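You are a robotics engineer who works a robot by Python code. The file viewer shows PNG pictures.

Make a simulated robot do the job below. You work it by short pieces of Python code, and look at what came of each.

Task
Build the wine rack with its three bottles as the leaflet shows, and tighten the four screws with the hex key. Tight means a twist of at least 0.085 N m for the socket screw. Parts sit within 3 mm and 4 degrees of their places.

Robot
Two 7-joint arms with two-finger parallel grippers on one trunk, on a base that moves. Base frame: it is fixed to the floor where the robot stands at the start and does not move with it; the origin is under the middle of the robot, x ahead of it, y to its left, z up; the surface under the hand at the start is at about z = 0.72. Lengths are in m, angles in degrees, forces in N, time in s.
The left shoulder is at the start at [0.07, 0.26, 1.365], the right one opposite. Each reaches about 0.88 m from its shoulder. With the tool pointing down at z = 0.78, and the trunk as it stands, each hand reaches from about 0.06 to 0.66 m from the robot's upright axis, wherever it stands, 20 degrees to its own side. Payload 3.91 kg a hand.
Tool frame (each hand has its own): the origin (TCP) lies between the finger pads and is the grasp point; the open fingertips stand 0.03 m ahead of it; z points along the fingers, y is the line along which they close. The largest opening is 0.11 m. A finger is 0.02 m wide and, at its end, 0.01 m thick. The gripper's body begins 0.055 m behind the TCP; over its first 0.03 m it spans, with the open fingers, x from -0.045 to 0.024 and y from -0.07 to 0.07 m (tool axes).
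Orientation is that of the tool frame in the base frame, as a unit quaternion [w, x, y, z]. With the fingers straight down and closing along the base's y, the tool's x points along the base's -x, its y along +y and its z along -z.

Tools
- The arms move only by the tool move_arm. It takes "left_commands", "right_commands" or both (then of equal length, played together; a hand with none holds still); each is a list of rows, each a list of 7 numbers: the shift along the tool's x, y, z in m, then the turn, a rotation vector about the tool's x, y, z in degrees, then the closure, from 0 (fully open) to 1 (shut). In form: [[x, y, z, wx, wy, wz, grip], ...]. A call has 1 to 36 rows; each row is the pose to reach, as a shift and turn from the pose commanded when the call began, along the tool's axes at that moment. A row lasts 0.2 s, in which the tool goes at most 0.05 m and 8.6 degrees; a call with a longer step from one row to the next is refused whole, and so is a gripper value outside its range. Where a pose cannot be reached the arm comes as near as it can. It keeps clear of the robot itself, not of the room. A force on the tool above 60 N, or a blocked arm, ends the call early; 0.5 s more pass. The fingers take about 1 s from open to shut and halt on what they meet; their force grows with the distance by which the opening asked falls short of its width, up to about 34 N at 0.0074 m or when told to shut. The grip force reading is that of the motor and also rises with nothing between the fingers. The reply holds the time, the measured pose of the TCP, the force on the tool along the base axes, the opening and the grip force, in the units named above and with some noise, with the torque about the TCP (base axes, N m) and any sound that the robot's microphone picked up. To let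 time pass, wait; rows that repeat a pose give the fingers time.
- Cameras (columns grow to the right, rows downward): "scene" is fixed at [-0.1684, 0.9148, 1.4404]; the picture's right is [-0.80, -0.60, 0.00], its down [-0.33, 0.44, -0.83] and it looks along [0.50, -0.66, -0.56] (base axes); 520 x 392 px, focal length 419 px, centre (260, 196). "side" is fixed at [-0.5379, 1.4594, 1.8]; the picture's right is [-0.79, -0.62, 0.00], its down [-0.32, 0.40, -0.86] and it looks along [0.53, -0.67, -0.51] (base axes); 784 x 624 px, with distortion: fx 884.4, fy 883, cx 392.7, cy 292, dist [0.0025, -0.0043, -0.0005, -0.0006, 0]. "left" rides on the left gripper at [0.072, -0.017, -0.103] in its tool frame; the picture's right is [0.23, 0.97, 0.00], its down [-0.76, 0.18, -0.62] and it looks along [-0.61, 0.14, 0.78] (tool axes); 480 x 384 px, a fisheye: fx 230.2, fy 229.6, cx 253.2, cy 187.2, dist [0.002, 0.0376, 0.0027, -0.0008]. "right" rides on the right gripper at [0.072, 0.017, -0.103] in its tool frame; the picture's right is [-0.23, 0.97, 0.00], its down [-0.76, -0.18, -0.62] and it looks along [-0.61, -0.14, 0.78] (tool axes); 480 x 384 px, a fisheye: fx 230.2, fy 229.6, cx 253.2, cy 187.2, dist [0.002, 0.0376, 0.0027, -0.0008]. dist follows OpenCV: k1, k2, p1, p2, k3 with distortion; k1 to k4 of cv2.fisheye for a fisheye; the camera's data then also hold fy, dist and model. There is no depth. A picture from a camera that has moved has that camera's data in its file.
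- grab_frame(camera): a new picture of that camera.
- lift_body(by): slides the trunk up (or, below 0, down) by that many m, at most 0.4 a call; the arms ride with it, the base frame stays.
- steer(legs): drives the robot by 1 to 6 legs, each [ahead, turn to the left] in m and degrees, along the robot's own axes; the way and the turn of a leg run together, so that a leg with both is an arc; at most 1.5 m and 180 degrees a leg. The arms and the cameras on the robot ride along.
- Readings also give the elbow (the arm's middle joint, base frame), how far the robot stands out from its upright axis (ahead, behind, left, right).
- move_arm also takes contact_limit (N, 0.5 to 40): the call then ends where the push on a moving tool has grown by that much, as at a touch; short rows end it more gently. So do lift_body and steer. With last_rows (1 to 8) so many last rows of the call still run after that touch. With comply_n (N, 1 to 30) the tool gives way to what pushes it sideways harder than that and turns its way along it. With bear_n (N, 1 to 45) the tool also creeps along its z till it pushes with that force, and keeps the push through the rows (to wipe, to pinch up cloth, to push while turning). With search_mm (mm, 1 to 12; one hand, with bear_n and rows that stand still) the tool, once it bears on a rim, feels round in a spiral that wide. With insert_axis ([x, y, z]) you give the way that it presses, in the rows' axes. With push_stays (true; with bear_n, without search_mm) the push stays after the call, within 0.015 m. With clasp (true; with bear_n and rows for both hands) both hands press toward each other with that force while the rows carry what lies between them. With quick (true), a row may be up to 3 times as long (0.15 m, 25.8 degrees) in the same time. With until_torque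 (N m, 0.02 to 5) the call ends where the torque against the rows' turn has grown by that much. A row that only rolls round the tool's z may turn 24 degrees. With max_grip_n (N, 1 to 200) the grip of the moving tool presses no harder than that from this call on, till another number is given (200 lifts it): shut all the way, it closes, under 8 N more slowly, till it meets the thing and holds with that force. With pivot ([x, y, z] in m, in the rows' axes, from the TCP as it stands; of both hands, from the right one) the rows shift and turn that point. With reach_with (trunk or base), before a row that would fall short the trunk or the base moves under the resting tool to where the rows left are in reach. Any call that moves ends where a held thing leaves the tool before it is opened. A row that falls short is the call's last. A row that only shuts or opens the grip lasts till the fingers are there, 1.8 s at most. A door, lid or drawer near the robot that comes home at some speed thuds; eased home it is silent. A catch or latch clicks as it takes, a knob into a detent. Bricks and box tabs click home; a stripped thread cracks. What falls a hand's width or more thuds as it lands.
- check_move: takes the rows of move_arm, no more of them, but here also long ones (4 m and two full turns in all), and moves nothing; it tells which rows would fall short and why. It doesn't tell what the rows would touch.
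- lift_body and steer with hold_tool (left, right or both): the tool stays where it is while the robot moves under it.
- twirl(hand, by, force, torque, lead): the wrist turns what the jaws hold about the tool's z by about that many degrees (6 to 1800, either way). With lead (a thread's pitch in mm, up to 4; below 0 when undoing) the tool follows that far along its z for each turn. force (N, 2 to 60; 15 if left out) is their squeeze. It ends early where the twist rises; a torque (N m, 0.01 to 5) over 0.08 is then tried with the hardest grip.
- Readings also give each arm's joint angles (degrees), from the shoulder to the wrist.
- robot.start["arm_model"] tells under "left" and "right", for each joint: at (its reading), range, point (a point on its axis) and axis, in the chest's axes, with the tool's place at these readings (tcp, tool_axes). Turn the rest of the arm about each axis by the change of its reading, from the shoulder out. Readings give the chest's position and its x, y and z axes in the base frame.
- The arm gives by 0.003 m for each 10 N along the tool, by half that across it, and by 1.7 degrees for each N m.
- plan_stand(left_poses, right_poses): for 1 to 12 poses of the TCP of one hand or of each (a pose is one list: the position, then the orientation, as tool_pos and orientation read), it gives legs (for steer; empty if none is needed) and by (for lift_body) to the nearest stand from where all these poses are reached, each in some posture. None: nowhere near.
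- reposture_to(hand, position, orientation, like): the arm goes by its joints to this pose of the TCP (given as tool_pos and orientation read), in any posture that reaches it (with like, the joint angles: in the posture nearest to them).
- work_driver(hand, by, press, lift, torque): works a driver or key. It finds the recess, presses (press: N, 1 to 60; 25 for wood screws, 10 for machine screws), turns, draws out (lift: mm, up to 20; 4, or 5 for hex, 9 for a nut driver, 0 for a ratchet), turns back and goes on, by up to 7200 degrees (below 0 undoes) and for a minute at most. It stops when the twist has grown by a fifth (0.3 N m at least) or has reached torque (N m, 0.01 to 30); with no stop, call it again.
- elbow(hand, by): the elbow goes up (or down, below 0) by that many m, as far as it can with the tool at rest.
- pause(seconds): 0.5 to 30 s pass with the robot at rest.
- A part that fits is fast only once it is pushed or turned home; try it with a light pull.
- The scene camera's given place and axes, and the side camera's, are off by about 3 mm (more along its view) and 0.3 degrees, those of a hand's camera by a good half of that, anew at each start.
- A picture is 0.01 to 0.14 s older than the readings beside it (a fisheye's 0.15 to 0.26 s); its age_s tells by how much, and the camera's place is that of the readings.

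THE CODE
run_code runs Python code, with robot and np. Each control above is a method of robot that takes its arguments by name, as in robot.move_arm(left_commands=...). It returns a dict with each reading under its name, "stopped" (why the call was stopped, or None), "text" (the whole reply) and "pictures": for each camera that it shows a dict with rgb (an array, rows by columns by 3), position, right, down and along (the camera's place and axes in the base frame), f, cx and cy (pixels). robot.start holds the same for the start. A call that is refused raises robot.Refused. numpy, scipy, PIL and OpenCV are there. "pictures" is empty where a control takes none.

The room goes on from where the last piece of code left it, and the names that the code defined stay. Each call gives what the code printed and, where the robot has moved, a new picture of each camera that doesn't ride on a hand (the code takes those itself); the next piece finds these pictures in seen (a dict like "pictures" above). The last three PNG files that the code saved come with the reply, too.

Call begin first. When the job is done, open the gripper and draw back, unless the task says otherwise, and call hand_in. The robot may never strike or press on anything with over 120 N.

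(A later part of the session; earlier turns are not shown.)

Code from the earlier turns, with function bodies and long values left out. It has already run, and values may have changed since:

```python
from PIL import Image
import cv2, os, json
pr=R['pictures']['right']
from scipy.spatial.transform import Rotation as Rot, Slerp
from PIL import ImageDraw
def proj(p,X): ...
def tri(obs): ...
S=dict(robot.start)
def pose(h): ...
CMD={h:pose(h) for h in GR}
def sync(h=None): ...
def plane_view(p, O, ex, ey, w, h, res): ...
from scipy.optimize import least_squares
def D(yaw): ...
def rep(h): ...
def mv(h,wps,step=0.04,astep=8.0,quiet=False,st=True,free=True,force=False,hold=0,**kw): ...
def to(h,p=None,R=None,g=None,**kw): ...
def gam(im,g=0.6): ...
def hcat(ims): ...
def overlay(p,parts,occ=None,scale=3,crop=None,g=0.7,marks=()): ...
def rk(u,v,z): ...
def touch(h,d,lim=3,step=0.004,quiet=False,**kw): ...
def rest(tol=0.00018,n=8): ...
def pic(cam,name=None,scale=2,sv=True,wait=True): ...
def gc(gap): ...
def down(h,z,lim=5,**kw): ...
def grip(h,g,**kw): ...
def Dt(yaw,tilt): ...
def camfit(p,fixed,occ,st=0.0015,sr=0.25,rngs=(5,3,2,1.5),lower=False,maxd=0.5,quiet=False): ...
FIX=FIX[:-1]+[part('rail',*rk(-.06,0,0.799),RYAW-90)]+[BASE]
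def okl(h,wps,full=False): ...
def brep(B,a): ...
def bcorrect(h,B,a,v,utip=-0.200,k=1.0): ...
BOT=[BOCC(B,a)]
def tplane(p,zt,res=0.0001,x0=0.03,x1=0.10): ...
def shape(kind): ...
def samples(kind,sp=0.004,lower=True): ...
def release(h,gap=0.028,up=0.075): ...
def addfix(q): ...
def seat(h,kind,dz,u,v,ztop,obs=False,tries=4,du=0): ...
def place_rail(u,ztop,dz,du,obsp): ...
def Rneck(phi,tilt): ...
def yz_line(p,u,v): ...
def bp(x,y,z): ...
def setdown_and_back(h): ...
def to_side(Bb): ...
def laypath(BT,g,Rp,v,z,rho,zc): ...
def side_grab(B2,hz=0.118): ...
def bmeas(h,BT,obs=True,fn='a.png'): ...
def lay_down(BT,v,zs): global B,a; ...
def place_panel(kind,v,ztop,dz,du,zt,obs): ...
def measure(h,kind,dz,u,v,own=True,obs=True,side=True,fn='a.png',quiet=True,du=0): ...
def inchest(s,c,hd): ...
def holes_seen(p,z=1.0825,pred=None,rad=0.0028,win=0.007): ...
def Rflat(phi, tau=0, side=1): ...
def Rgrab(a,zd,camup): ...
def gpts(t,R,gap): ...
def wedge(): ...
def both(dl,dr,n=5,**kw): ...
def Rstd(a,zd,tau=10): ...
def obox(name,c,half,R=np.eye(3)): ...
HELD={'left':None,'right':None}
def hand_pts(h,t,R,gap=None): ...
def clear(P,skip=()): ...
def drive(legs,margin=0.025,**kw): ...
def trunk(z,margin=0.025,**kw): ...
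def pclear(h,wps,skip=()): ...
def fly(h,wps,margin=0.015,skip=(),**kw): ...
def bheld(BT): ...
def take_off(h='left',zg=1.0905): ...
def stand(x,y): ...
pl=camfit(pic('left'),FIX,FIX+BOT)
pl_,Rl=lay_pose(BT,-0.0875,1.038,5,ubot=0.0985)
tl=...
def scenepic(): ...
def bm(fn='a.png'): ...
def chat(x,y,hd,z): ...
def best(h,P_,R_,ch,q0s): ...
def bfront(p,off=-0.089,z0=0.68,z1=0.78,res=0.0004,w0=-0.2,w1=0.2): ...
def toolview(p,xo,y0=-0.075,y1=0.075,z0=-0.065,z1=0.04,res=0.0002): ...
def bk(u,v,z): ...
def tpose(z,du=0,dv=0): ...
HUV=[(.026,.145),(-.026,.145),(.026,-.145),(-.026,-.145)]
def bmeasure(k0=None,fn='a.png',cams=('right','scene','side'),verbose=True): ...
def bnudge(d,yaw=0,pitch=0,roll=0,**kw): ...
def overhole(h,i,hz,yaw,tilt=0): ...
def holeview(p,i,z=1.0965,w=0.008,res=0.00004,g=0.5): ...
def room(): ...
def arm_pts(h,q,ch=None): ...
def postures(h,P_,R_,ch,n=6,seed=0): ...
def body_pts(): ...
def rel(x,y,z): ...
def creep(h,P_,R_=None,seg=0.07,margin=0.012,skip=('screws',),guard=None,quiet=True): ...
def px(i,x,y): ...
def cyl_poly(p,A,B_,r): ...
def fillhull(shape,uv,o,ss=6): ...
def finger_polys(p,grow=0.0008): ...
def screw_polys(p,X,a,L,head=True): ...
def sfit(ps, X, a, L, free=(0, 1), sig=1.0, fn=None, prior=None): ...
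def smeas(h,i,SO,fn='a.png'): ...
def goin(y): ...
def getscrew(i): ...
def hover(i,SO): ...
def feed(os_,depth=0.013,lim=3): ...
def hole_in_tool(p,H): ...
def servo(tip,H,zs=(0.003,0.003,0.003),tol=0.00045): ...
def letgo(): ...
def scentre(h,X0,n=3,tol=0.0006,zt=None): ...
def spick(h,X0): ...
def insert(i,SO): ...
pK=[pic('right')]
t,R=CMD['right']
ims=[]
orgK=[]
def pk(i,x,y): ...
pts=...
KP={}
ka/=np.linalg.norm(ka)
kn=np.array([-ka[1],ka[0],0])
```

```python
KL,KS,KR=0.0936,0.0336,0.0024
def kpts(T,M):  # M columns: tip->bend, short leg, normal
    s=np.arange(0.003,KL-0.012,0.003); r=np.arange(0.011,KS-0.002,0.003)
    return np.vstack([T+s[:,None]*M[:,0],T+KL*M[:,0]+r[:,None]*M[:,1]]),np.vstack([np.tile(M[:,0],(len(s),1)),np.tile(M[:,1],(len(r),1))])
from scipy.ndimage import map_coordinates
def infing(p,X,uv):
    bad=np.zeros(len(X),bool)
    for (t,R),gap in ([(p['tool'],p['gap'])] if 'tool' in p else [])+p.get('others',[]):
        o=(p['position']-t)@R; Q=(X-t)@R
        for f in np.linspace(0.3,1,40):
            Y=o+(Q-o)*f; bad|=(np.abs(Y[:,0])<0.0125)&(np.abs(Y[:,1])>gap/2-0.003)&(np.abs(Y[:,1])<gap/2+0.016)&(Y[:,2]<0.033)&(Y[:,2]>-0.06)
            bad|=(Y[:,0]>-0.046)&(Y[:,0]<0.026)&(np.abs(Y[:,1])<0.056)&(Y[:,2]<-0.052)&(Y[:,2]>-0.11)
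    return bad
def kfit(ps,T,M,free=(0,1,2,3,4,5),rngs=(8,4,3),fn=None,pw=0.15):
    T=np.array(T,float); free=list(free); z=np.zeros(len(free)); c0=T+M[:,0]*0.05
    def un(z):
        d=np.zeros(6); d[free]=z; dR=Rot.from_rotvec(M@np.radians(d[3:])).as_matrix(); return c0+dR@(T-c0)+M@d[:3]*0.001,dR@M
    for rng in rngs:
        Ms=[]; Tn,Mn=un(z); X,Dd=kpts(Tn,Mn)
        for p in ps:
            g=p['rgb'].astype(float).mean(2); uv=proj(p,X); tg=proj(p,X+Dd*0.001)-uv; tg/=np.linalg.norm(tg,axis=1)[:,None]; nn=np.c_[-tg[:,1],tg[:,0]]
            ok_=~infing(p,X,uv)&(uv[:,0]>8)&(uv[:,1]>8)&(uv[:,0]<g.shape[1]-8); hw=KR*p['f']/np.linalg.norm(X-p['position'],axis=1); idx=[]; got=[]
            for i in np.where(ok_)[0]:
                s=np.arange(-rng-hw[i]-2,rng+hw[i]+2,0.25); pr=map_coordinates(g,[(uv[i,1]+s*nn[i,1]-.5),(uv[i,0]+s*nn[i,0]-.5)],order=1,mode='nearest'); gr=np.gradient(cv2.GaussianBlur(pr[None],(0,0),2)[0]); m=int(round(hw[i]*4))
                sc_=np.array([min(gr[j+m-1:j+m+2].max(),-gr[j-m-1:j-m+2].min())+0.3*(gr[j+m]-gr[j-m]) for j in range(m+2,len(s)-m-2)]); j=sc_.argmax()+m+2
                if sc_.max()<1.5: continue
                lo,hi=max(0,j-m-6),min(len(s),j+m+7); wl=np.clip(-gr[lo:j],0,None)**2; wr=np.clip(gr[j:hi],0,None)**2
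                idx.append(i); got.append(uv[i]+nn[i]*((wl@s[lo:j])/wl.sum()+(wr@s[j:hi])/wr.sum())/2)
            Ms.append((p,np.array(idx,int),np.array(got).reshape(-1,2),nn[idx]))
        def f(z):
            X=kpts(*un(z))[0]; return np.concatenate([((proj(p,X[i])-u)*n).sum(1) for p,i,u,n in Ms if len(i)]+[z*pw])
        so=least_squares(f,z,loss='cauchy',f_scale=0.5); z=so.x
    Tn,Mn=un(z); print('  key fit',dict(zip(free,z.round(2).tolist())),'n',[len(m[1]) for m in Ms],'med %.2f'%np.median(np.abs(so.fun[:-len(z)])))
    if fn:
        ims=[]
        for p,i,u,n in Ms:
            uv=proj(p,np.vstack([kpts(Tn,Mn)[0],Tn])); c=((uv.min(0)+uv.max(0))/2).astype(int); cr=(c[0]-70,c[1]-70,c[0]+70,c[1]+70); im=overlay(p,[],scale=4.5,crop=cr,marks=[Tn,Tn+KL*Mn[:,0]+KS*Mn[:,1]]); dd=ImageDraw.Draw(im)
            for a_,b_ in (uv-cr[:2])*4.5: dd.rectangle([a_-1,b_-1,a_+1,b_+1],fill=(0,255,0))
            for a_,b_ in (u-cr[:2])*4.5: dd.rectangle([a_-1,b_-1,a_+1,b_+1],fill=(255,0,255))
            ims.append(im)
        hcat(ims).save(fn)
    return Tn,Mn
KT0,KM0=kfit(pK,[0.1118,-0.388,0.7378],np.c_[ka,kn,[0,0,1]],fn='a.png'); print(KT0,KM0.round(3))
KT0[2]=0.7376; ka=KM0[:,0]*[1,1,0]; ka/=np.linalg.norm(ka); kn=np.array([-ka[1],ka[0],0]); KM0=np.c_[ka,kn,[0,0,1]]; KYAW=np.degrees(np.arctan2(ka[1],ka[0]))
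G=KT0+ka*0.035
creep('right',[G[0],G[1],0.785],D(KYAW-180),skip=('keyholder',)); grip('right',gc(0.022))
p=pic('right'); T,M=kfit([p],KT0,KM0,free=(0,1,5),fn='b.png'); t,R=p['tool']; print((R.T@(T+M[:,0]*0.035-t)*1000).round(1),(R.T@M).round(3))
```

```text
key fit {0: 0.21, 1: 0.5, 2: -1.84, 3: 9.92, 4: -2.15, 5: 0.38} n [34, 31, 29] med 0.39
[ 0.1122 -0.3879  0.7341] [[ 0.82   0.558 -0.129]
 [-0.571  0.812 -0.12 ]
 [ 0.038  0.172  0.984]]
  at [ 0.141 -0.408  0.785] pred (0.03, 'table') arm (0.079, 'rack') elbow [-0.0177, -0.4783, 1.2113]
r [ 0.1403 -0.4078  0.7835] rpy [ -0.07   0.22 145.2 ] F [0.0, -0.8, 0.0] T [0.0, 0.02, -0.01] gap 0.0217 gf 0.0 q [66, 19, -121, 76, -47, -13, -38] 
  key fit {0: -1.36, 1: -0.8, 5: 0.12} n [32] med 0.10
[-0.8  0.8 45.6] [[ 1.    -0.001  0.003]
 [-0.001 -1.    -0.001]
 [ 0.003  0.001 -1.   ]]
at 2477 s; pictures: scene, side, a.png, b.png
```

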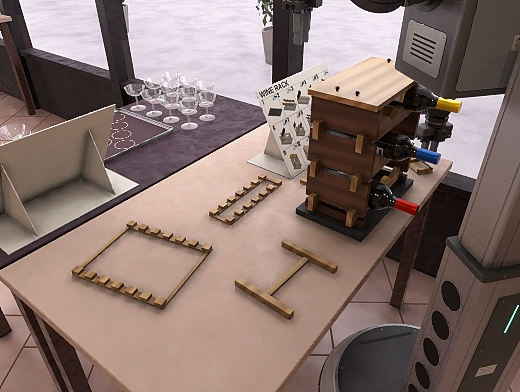

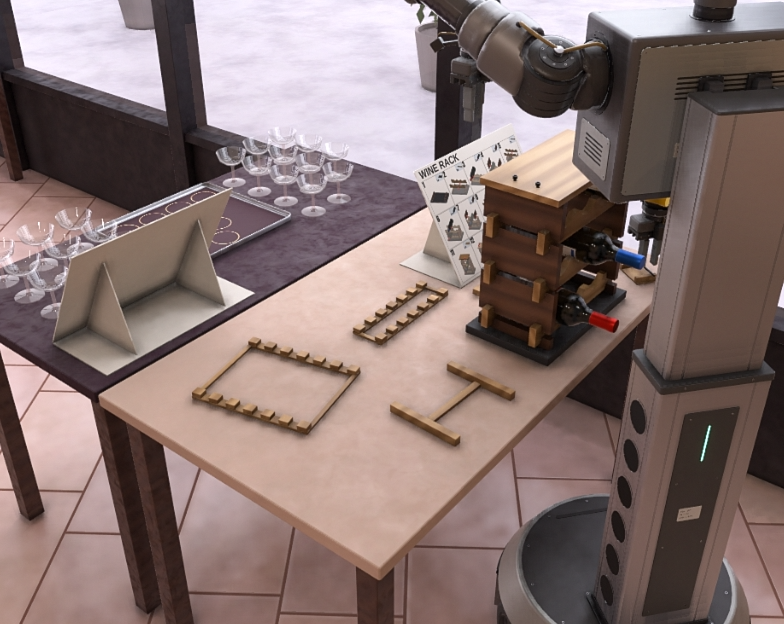

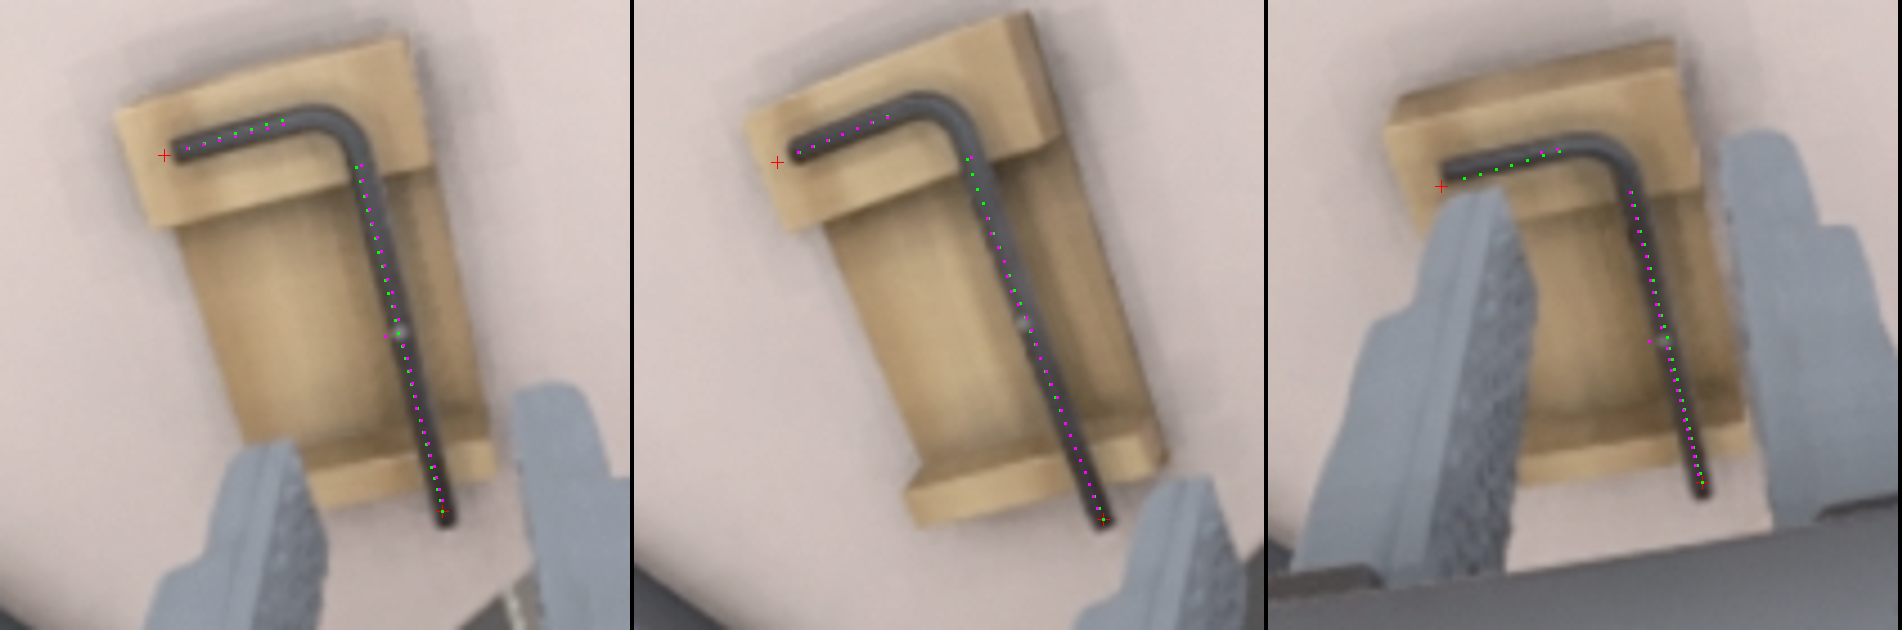

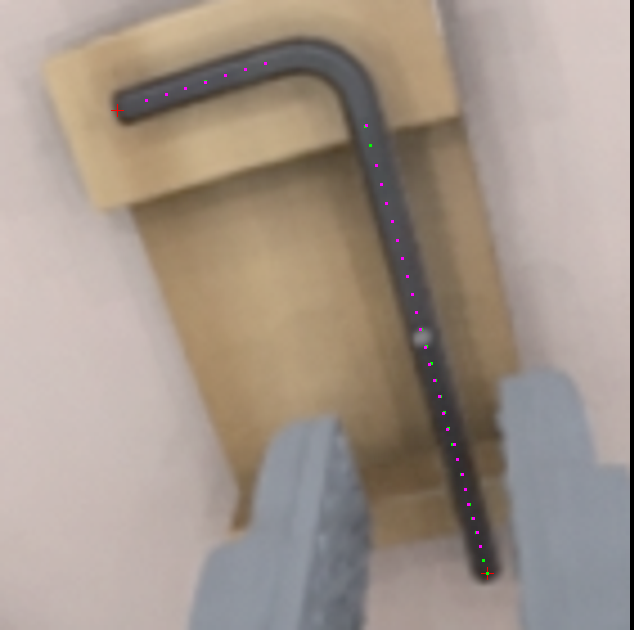

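```python
to('right',CMD['right'][0]+R@[-0.0005,0.0006,0],free=False,quiet=True)
if down('right',0.7595,lim=3): raise RuntimeError('touched')
p=pic('right'); T,M=kfit([p],KT0,KM0,free=(0,1,5)); t,R=p['tool']; o=R.T@(T+M[:,0]*0.035-t); print((o*1000).round(1))
if abs(o[1])>0.001: to('right',CMD['right'][0]+R@[0,o[1]*0.8,0],free=False,quiet=True)
grip('right',1); KGRIP=pose('right'); p=pic('right'); T,M=kfit([p],T,M,free=(0,1,5)); t,R=p['tool']; KIN=(R.T@(T-t),R.T@M); print(KIN)
p0,R=CMD['right']; mv('right',[(p0+[0,0,0.015],R)],step=0.003,contact_limit=4,free=False); to('right',p0+[0,0,0.07],step=0.015)
p=pic('right'); t,R=p['tool']; T,M=kfit([p],t+R@KIN[0],R@KIN[1],free=(0,1,3,5),fn='a.png'); print(R.T@(T-t),(R.T@M).round(3))
```

```text
r [ 0.1394 -0.409   0.7601] rpy [ -0.07   0.22 145.2 ] F [0.5, 0.6, 0.5] T [-0.02, -0.02, -0.01] gap 0.0217 gf 0.1 q [64, 18, -122, 70, -45, -12, -40] 
  key fit {0: -1.38, 1: -0.16, 5: 0.42} n [27] med 0.09
[-1.5 -1.  22.1]
r [ 0.1399 -0.408   0.7593] rpy [ -0.03   0.11 145.2 ] F [-0.7, -0.3, 0.4] T [-0.01, -0.01, 0.02] gap 0.0048 gf 34.1 q [64, 18, -122, 70, -45, -12, -40] 
  key fit {0: -0.4, 1: 0.66, 5: -0.71} n [18] med 0.09
(array([-0.0363, -0.0012,  0.0212]), array([[ 1.    ,  0.0066,  0.0021],
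       [ 0.0066, -1.    ,  0.0002],
       [ 0.0021, -0.0002, -1.    ]]))
r [ 0.139  -0.408   0.7747] rpy [ -0.03   0.11 145.2 ] F [-0.6, -0.5, -0.1] T [-0.01, 0.02, 0.03] gap 0.0048 gf 33.5 q [66, 18, -123, 74, -45, -12, -38] 
r [ 0.1385 -0.4069  0.829 ] rpy [ -0.03   0.11 145.2 ] F [1.1, -0.5, 0.4] T [0.03, 0.03, -0.03] gap 0.0048 gf 33.7 q [72, 22, -120, 84, -51, -14, -33] 
  key fit {0: 0.08, 1: -0.26, 3: -0.1, 5: 0.14} n [18] med 0.03
[-0.0362 -0.0008  0.0212] [[ 1.     0.004  0.002]
 [ 0.004 -1.    -0.002]
 [ 0.002  0.002 -1.   ]]
at 2491 s; pictures: scene, side, a.png
```

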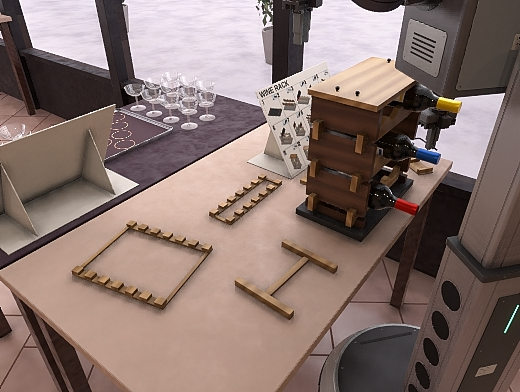

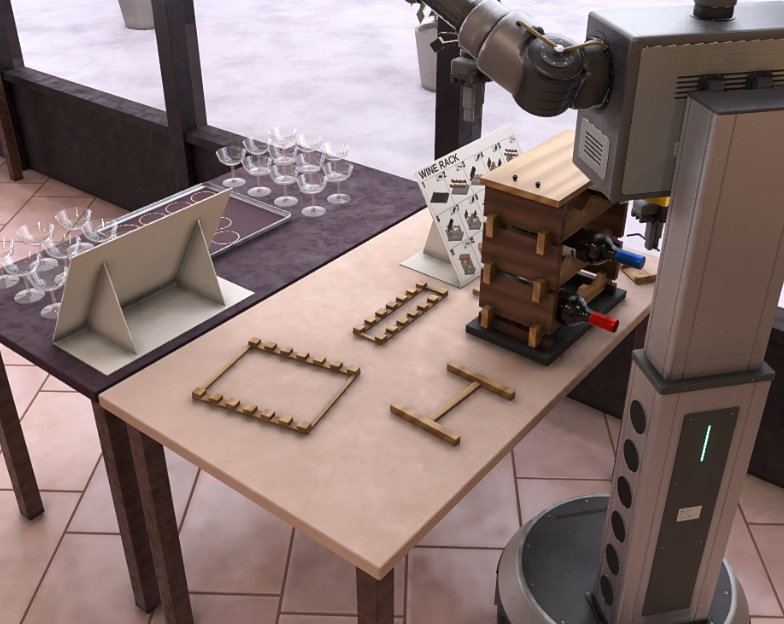

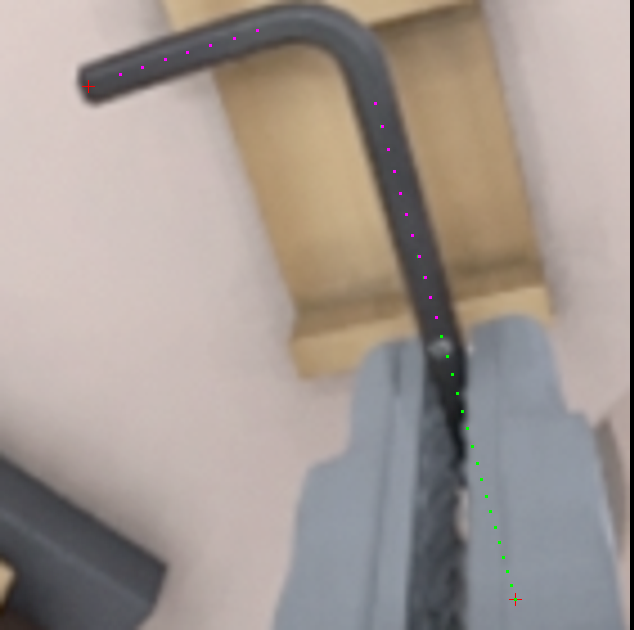

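```python
KIN=(R.T@(T-t),R.T@M); KIN[0][1]=-0.0004
HELD['right']=np.array([list(KIN[0]+KIN[1]@[s,r,0])+[0.004] for s,r in[(0,0),(0.05,0),(0.094,0),(0.094,0.034)]])
hd=S['robot x, y, heading'][2]; RH=D(-90+hd); PH=rel(0.38,0.05,1.215); kaH=RH[:,0]; bend=PH+RH@(KIN[0]+KIN[1]@[KL,0,0]); RL=Rflat(hd-90,0,1); print(PH,bend,RL.round(2))
rep('left')
w=[(bend+kaH*0.14+[0.03,0,0.0],Rflat(hd-90,50,1),gc(0.03)),(bend+kaH*0.14,RL,gc(0.03))]
print(pclear('left',w),okl('left',w+[(bend,RL)]))
w2=[([0.135,-0.42,1.0],CMD['right'][1]),([0.13,-0.40,1.21],D(-190)),(PH+[-0.04,-0.08,0],D(-150)),(PH,RH)]
print(pclear('right',w2),okl('right',w2))
```

```text
[ 0.231  -0.1518  1.215 ] [ 0.2678 -0.1078  1.1936] [[ 0.77 -0.   -0.64]
 [-0.64  0.   -0.77]
 [ 0.    1.   -0.  ]]
l [ 0.4206 -0.0276  1.1993] rpy [ -0.11   0.11 179.89] F [0.3, 0.0, 0.1] T [0.01, 0.03, 0.0] gap 0.02 gf 0.1 q [123, 38, -118, 124, -70, 17, 33] 
(0.039, 'rack') 16 rows: every row is in reach
(0.054, 'rack') 17 rows: every row is in reach
at 2491 s; pictures: scene, side
```

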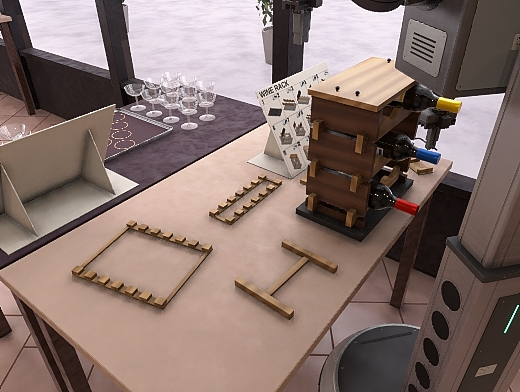

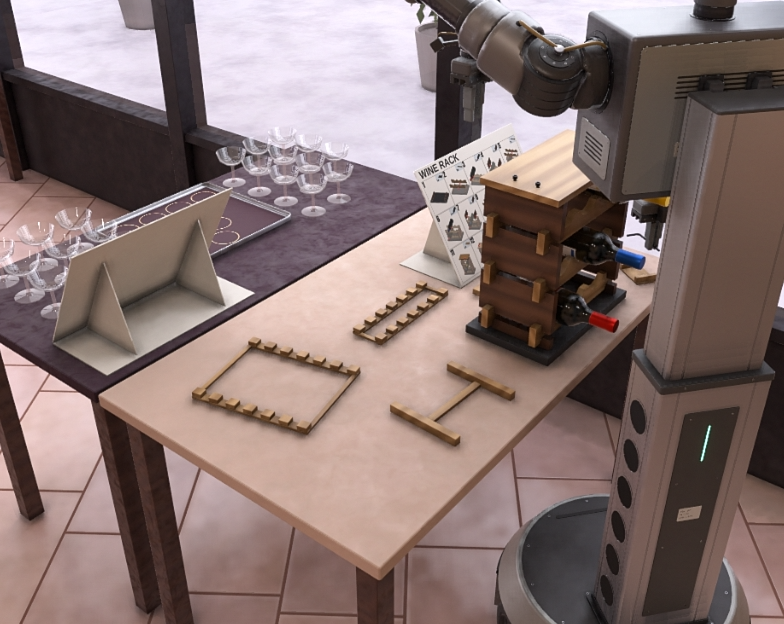

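```python
fly('left',w); print(S['left_elbow'],clear(body_pts()))
fly('right',w2); print(S['right_elbow'],clear(body_pts()))
t,R=pose('right'); bend=t+R@(KIN[0]+KIN[1]@[KL,0,0])
fly('left',[(bend+R[:,0]*0.06,RL)],step=0.015)
pr=pic('right'); pl=pic('left'); hcat([Image.fromarray(q['rgb'][:260]).resize((864,468),Image.BICUBIC) for q in(pr,pl)]).save('b.png')
t,R=pr['tool']; T,M=kfit([pl],t+R@KIN[0],R@KIN[1],free=(1,2),fn='a.png'); tl,Rl=pl['tool']; print((Rl.T@(T+KL*M[:,0]-tl)*1000).round(1),(Rl.T@M).round(3))
```

```text
l [0.3566 0.0019 1.1928] rpy [ 89.99   0.26 139.9 ] F [0.0, 0.0, -0.5] T [-0.01, 0.01, 0.0] gap 0.0301 gf 0.0 q [79, 77, -115, 120, 8, 48, -30] 
[0.4472, 0.4169, 1.3438] (0.038, 'rack')
r [ 0.2329 -0.1538  1.2126] rpy [  -0.3    -0.11 -129.69] F [-0.8, -0.2, -1.5] T [-0.03, 0.04, 0.02] gap 0.0048 gf 34.4 q [120, -8, -103, 109, -64, 23, -62] 
[0.0945, -0.3413, 1.556] (0.038, 'rack')
Traceback (most recent call last):
  File "code201", line 4, in <module>
    fly('left',[(bend+R[:,0]*0.06,RL)],step=0.015)
    ~~~^^^^^^^^^^^^^^^^^^^^^^^^^^^^^^^^^^^^^^^^^^^
  File "code114", line 54, in fly
    if c[0]<margin: raise RuntimeError('NOT MOVED, clearance %s'%(c,))
                    ^^^^^^^^^^^^^^^^^^^^^^^^^^^^^^^^^^^^^^^^^^^^^^^^^^
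RuntimeError: NOT MOVED, clearance (0.011, 'rack')
at 2502 s; pictures: scene, side
```

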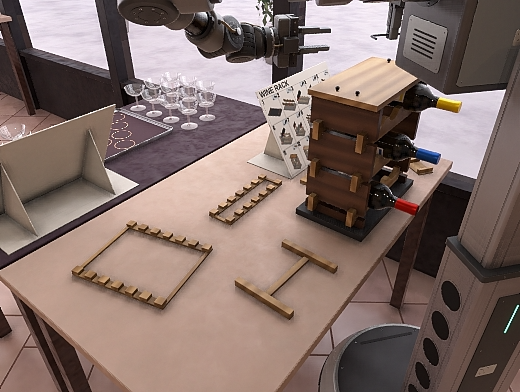

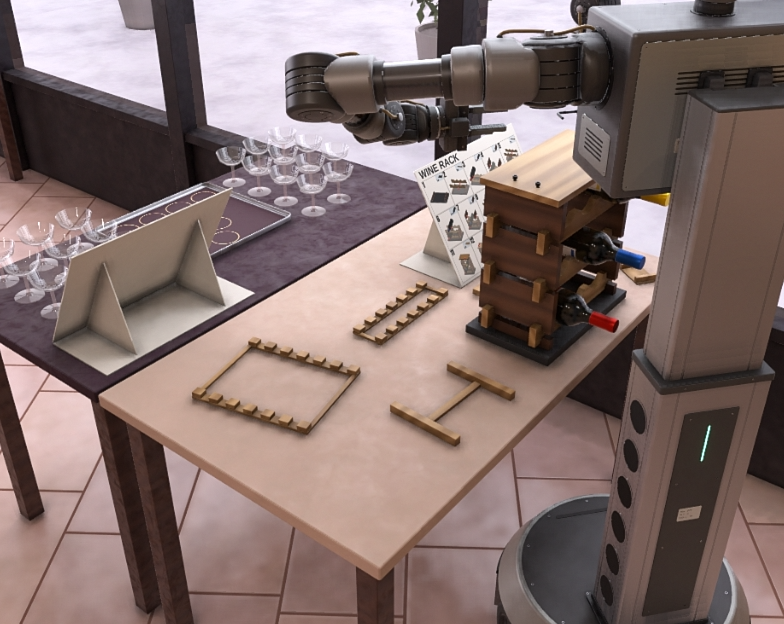

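```python
both([0,0,0.02],[0,0,0.02]); rest(); sync()
t,R=pose('right'); bend=t+R@(KIN[0]+KIN[1]@[KL,0,0])
fly('left',[(bend+R[:,0]*0.055,RL)],step=0.015)
pr=pic('right'); pl=pic('left'); hcat([Image.fromarray(q['rgb'][:260]).resize((864,468),Image.BICUBIC) for q in(pr,pl)]).save('b.png')
t,R=pr['tool']; T,M=kfit([pl],t+R@KIN[0],R@KIN[1],free=(1,2),fn='a.png'); tl,Rl=pl['tool']; print((Rl.T@(T+KL*M[:,0]-tl)*1000).round(1),(Rl.T@M).round(3))
```

```text
L [ 0.3562 -0.0006  1.2132] [-0.2, 0.2, 0.1] [0.01, 0.0, 0.01] 0.0301 R [ 0.2321 -0.152   1.2341] [-0.4, -1.1, -0.2]
l [ 0.3059 -0.0668  1.214 ] rpy [ 90.24  -0.43 140.13] F [-0.3, -0.2, 0.7] T [0.01, 0.01, 0.04] gap 0.0301 gf 0.1 q [80, 68, -114, 128, 11, 31, -26] 
  key fit {1: 5.57, 2: 2.39} n [16] med 0.09
[-7.8  1.3 54.8] [[ 0.006 -1.    -0.006]
 [ 0.003 -0.006  1.   ]
 [-1.    -0.006  0.003]]
at 2509 s; pictures: scene, side, b.png, a.png
```

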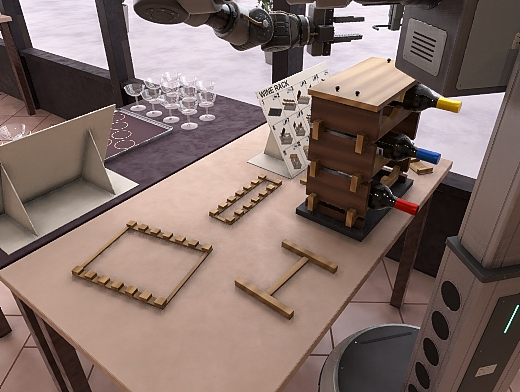

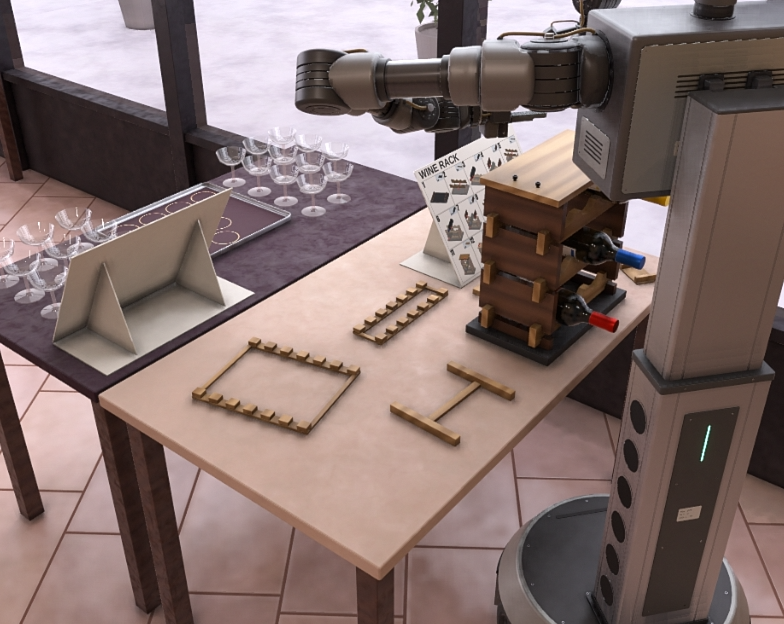

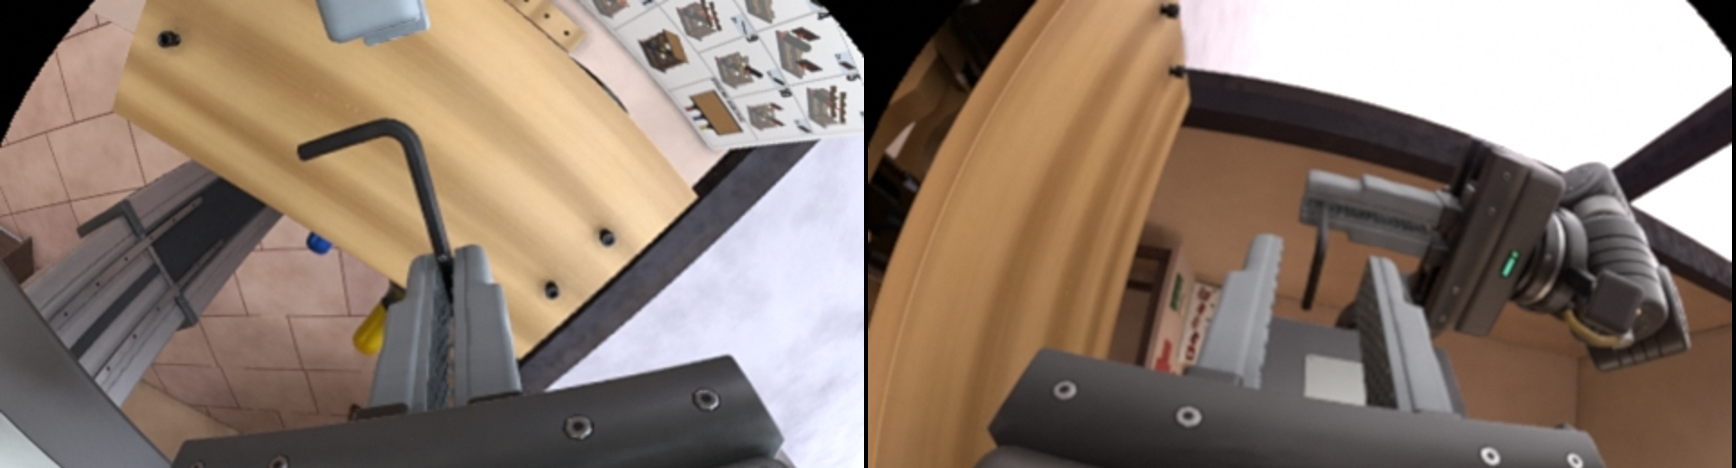

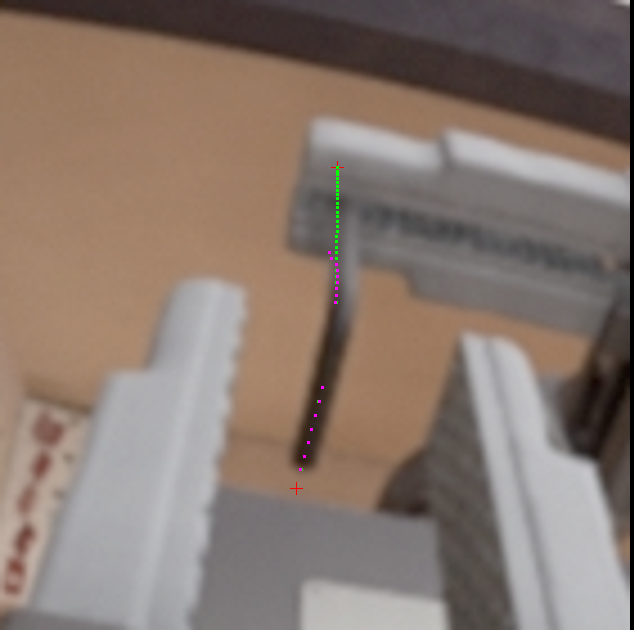

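```python
to('left',CMD['left'][0]+[0,0,0.0015],g=gc(0.016),free=False,quiet=True)
t,R=CMD['left']; touch('left',R[:,2]*0.056,lim=2,step=0.004)
def hview():
    pr=pic('right'); t,R=pr['tool']; gap=S['left_finger_gap']; T,M=kfit([pr],t+R@KIN[0],R@KIN[1],free=(1,),rngs=(3,2)); ims=[]
    for hz in(0,gap/2+0.009):
        O=T+M@[0.11,0.03,hz]; res=0.0001; im=gam(Image.fromarray(plane_view(pr,O,-M[:,1],-M[:,0],0.06,0.07,res)),0.7); dd=ImageDraw.Draw(im,'RGBA')
        for y in(-0.01,0,0.01): dd.line([((0.03-y)/res,0),((0.03-y)/res,im.height)],fill=(0,255,0,140))
        for s_ in np.arange(0.05,0.11,0.01): dd.line([(0,(0.11-s_)/res),(20,(0.11-s_)/res)],fill=(255,0,0,255)); dd.text((22,(0.11-s_)/res),'%.2f'%s_,fill=(255,0,0,255))
        ims.append(im)
    pl=pic('left'); ims.append(gam(Image.fromarray(pl['rgb']).crop((200,80,320,200)).resize((700,700),Image.BICUBIC),0.7)); hcat(ims).save('a.png')
    tl,Rl=pose('left'); print('by readings',(Rl.T@(T+KL*M[:,0]-tl)*1000).round(1))
hview()
```

```text
touch [ 0.2674 -0.1085  1.215 ] [0.6, -0.5, 0.7] -> l [ 0.2679 -0.1084  1.2147] rpy [ 90.24  -0.43 140.13] F [0.2, 0.2, 0.6] T [-0.01, -0.01, -0.02] gap 0.0156 gf 0.1 q [78, 60, -112, 131, 12, 20, -27] 
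  key fit {1: -0.0} n [3] med 0.03
by readings [ 0.4 -1.8  0.5]
at 2516 s; pictures: scene, side, a.png
```

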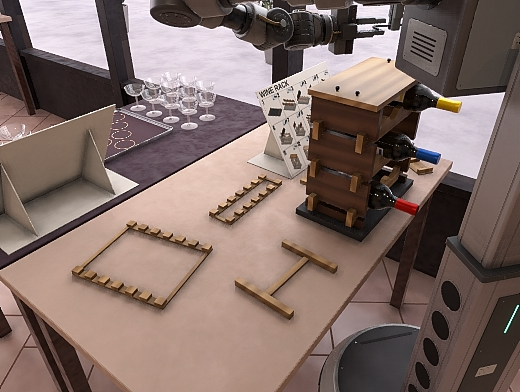

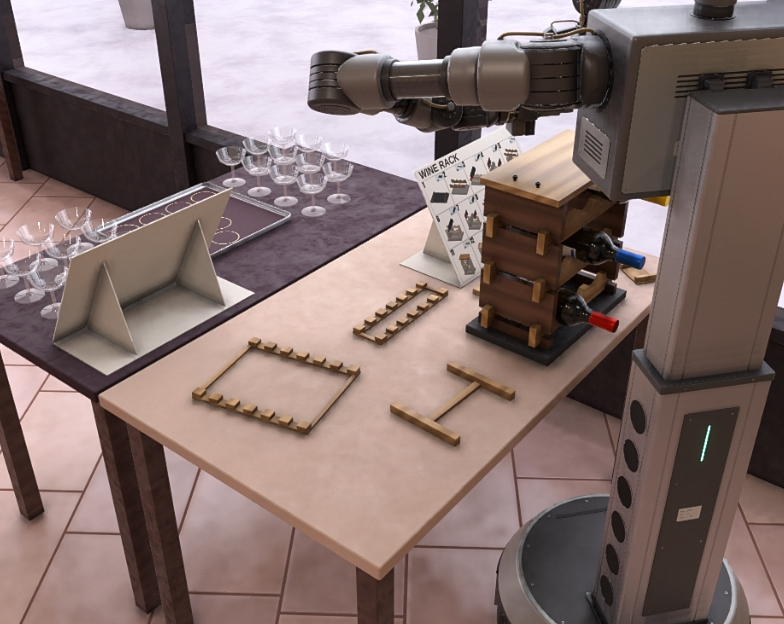

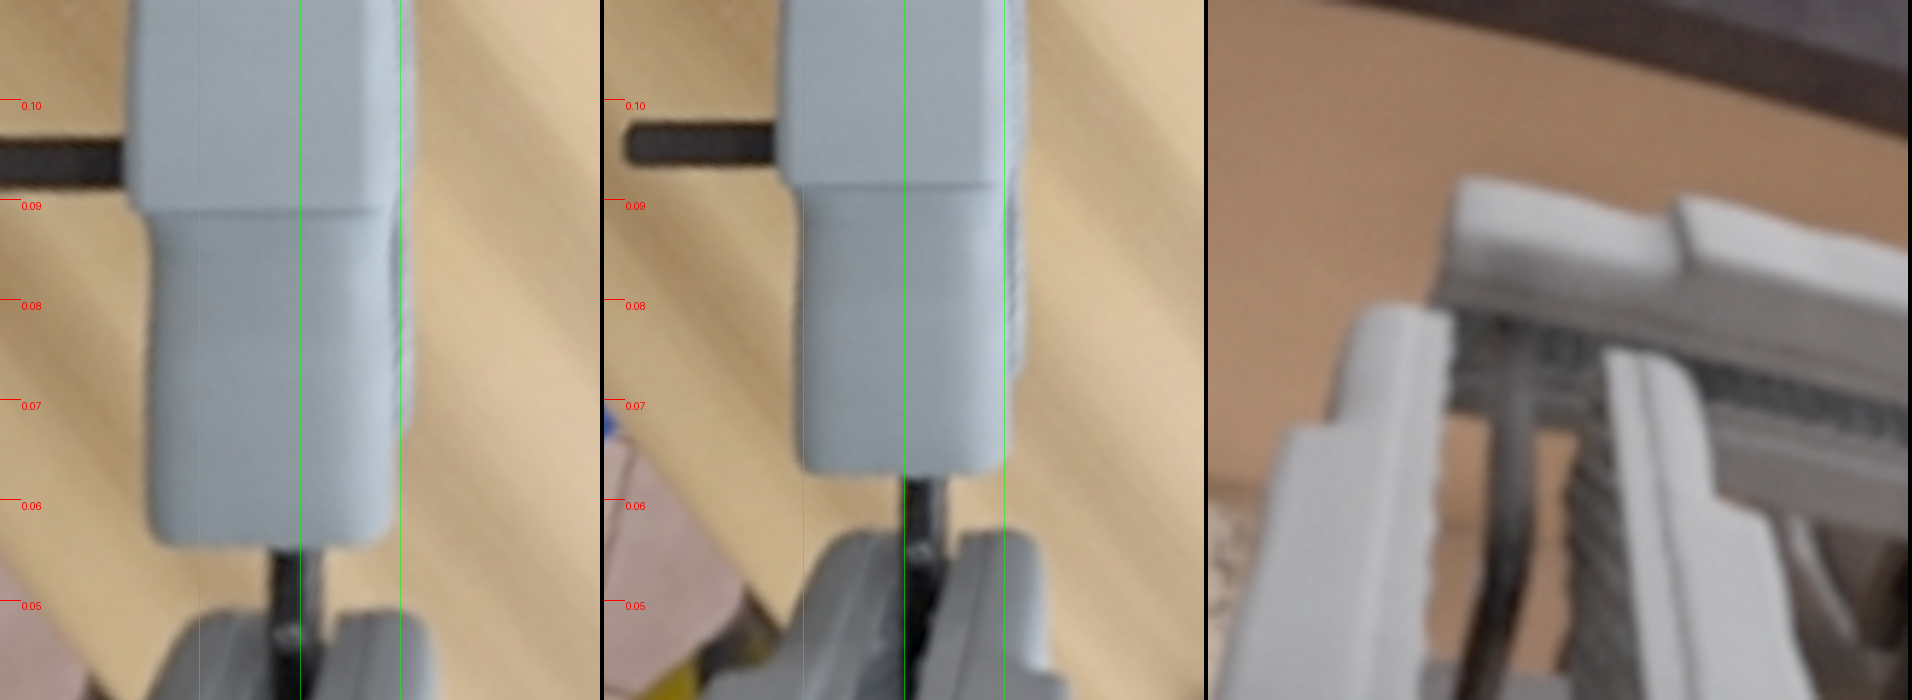

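```python
grip('left',1); rep('right')
assert 0.003<S['left_finger_gap']<0.0065
grip('right',gc(0.02)); HELD['right']=None; HELD['left']=np.array([[0,0,0.05,0.004],[0,0,0.092,0.004],[-0.034,0,0,0.004]])
t,R=CMD['right']; mv('right',[(t+[0,0,0.025],R)],step=0.005,contact_limit=3)
pr=pic('right'); pl=pic('left'); tl,Rl=pose('left')
KLIN=(np.array([0,0,KL-0.001]),np.array([[0,-1,0],[0,0,1],[-1,0,0.]]))
T,M=kfit([pr],tl+Rl@KLIN[0],Rl@KLIN[1],free=(0,1,5),fn='a.png'); print((Rl.T@(T-tl)*1000).round(1),(Rl.T@M).round(3))
tl,Rl=pl['tool']; T,M=kfit([pl],tl+Rl@KLIN[0],Rl@KLIN[1],free=(2,4),fn='b.png'); print((Rl.T@(T-tl)*1000).round(1),(Rl.T@M).round(3))
```

```text
l [ 0.2697 -0.1081  1.2147] rpy [ 90.47  -0.35 140.16] F [-0.2, 0.4, 0.6] T [-0.03, 0.01, -0.01] gap 0.0045 gf 34.3 q [78, 60, -112, 131, 12, 21, -27] 
r [ 0.2321 -0.1517  1.2346] rpy [  -0.36    0.04 -129.69] F [0.1, 1.1, -0.9] T [0.02, -0.02, 0.0] gap 0.0048 gf 34.0 q [122, -7, -101, 109, -65, 26, -62] 
r [ 0.2324 -0.1516  1.2344] rpy [  -0.3    -0.11 -129.69] F [-0.1, 0.5, -0.9] T [-0.04, -0.03, 0.01] gap 0.0205 gf 0.1 q [122, -7, -101, 108, -65, 26, -62] 
r [ 0.2323 -0.1519  1.2589] rpy [  -0.2    -0.16 -129.84] F [0.4, 0.8, -0.4] T [-0.01, 0.02, -0.03] gap 0.0205 gf 0.1 q [125, -6, -99, 107, -66, 29, -63] 
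  key fit {0: -1.06, 1: 1.49, 5: -0.83} n [23] med 0.09
[-2.2  0.  93.7] [[ 0.014 -1.    -0.   ]
 [ 0.     0.     1.   ]
 [-1.    -0.014 -0.   ]]
  key fit {2: -0.79, 4: -0.65} n [11] med 0.06
[ 0.  -1.4 92.6] [[-0.    -1.    -0.   ]
 [ 0.011  0.     1.   ]
 [-1.    -0.     0.011]]
at 2523 s; pictures: scene, side, a.png, b.png
```

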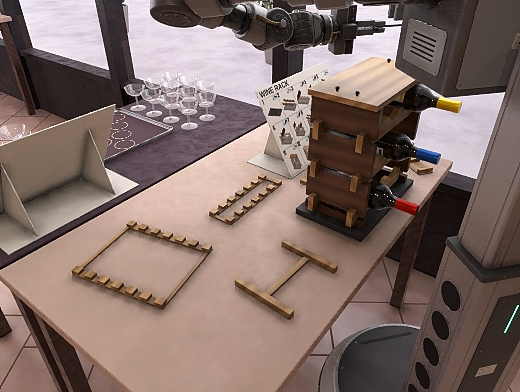

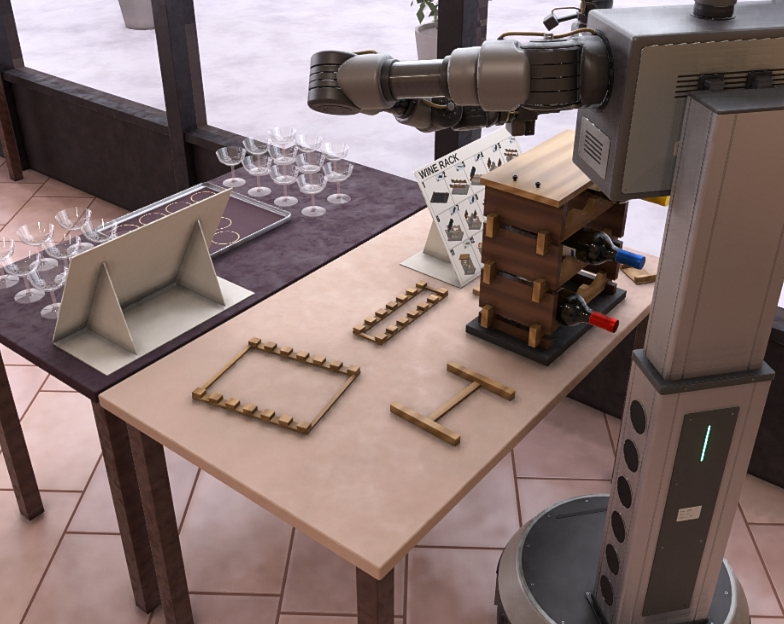

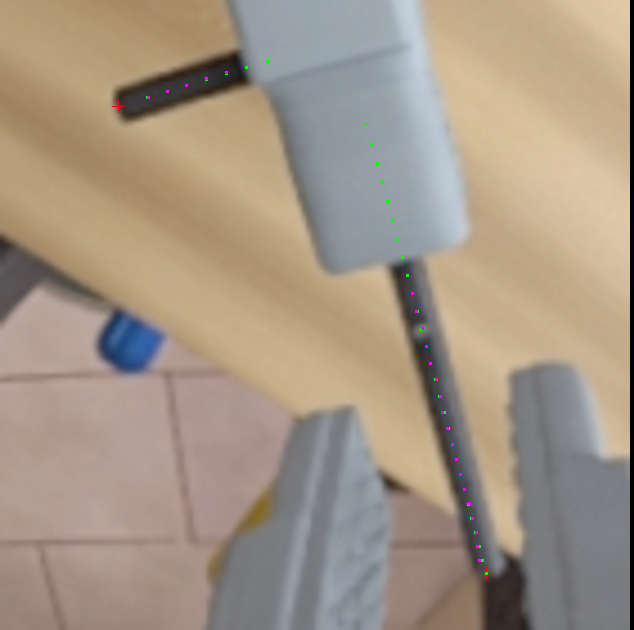

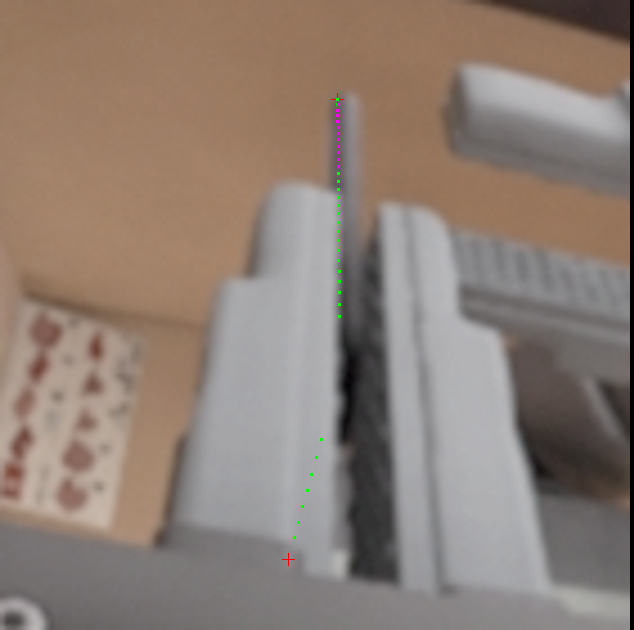

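```python
w2=[([0.19,-0.25,1.25],D(-150),0),([0.20,-0.36,1.21],Dt(-220,15),0),([0.235,-0.36,1.17],Dt(-270,45),0)]
print(pclear('right',w2),okl('right',w2)); fly('right',w2); print(S['right_elbow'],clear(body_pts()))
t,R=CMD['left']; hd=S['robot x, y, heading'][2]
w=[(t+[0.02,-0.03,0.03],Rflat(hd-90,45,1)),(rk(0.026,-0.12,1.245),D(-210)),(rk(0.026,-0.145,1.225),D(-180))]
print(pclear('left',w),okl('left',w)); fly('left',w,margin=0.01); print(S['left_elbow'])
pr=pic('right'); pl=pic('left'); hcat([Image.fromarray(q['rgb'][:260]).resize((864,468),Image.BICUBIC) for q in(pr,pl)]).save('b.png')
```

```text
(0.064, 'rack') 19 rows: every row is in reach
r [ 0.2355 -0.3614  1.1716] rpy [  0.27 -44.82  89.97] F [0.0, -0.2, -0.2] T [0.0, 0.01, -0.02] gap 0.1101 gf 0.0 q [96, 25, -101, 81, -66, 50, 24] 
[-0.0175, -0.5212, 1.405] (0.034, 'rack')
(0.019, 'rack') 16 rows: every row is in reach
l [ 0.2665 -0.2495  1.2247] rpy [  -0.     -0.11 -179.77] F [-0.1, -0.7, 0.6] T [0.03, 0.02, 0.02] gap 0.0045 gf 34.0 q [124, -2, -114, 100, -59, 29, 53] 
[0.3499, -0.0309, 1.5713]
at 2535 s; pictures: scene, side, b.png
```

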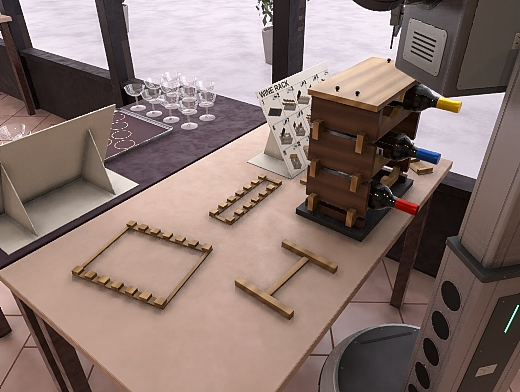

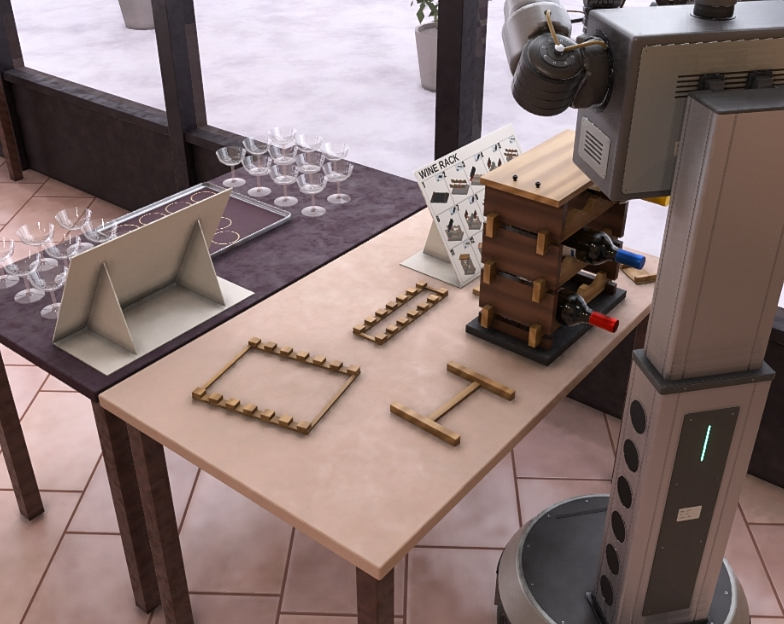

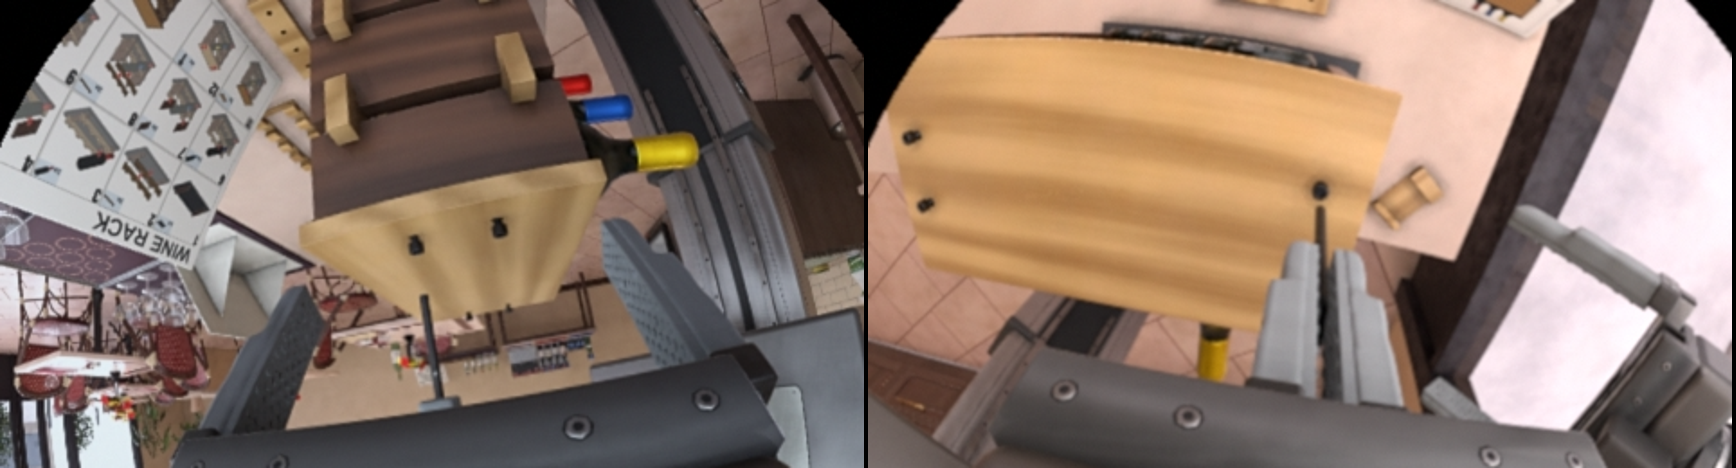

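```python
fly('right',[([0.24,-0.32,1.148],Dt(-270,55),0)],margin=0.005); print(S['right_elbow'])
to('left',CMD['left'][0]+[0,0,-0.013])
def vplane(p,X,ex,w=0.02,z0=-0.006,z1=0.034,res=0.00006):
    ex=np.array(ex,float); im=gam(Image.fromarray(plane_view(p,np.array(X)-ex*w+[0,0,z1],ex,[0,0,-1],2*w,z1-z0,res)),0.7); dd=ImageDraw.Draw(im,'RGBA')
    for z in np.arange(0,z1,0.005): r=(z1-z)/res; dd.line([(0,r),(im.width,r)],fill=(0,255,255,60)); dd.text((2,r),'%d'%round(z*1000),fill=(255,0,0,255))
    for x in np.arange(-w+0.005,w-0.001,0.005): c=(x+w)/res; dd.line([(c,0),(c,im.height)],fill=(0,255,255,60)); dd.text((c,2),'%d'%round(x*1000),fill=(255,0,0,255))
    return im
pr=camfit(pic('right'),FIX,FIX+BOT); pl=camfit(pic('left'),FIX,FIX+BOT); Xh=rk(*HUV[2],1.0965)
hcat([vplane(pr,Xh,[1,0,0]),vplane(pr,rk(*HUV[3],1.0965),[1,0,0]),vplane(pl,Xh,[0,1,0])]).save('a.png')
```

```text
r [ 0.2401 -0.3222  1.1511] rpy [ -0.19 -54.62  90.19] F [-0.7, -0.3, -0.4] T [0.0, 0.01, -0.01] gap 0.1101 gf 0.0 q [88, 25, -96, 82, -61, 51, 27] 
[-0.019, -0.524, 1.3591]
l [ 0.2688 -0.2495  1.2114] rpy [  -0.     -0.11 -179.77] F [0.1, 1.0, -0.4] T [0.02, 0.0, 0.01] gap 0.0045 gf 33.7 q [122, -2, -115, 100, -59, 27, 53] 
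cam moved mm [-0.8  1.  -0.4] deg [ 0.1   0.02 -0.07] n 334 med 0.22
cam moved mm [-4.  -1.2 -0.6] deg [ 0.21 -0.29 -0.31] n 236 med 0.23
at 2540 s; pictures: scene, side
```

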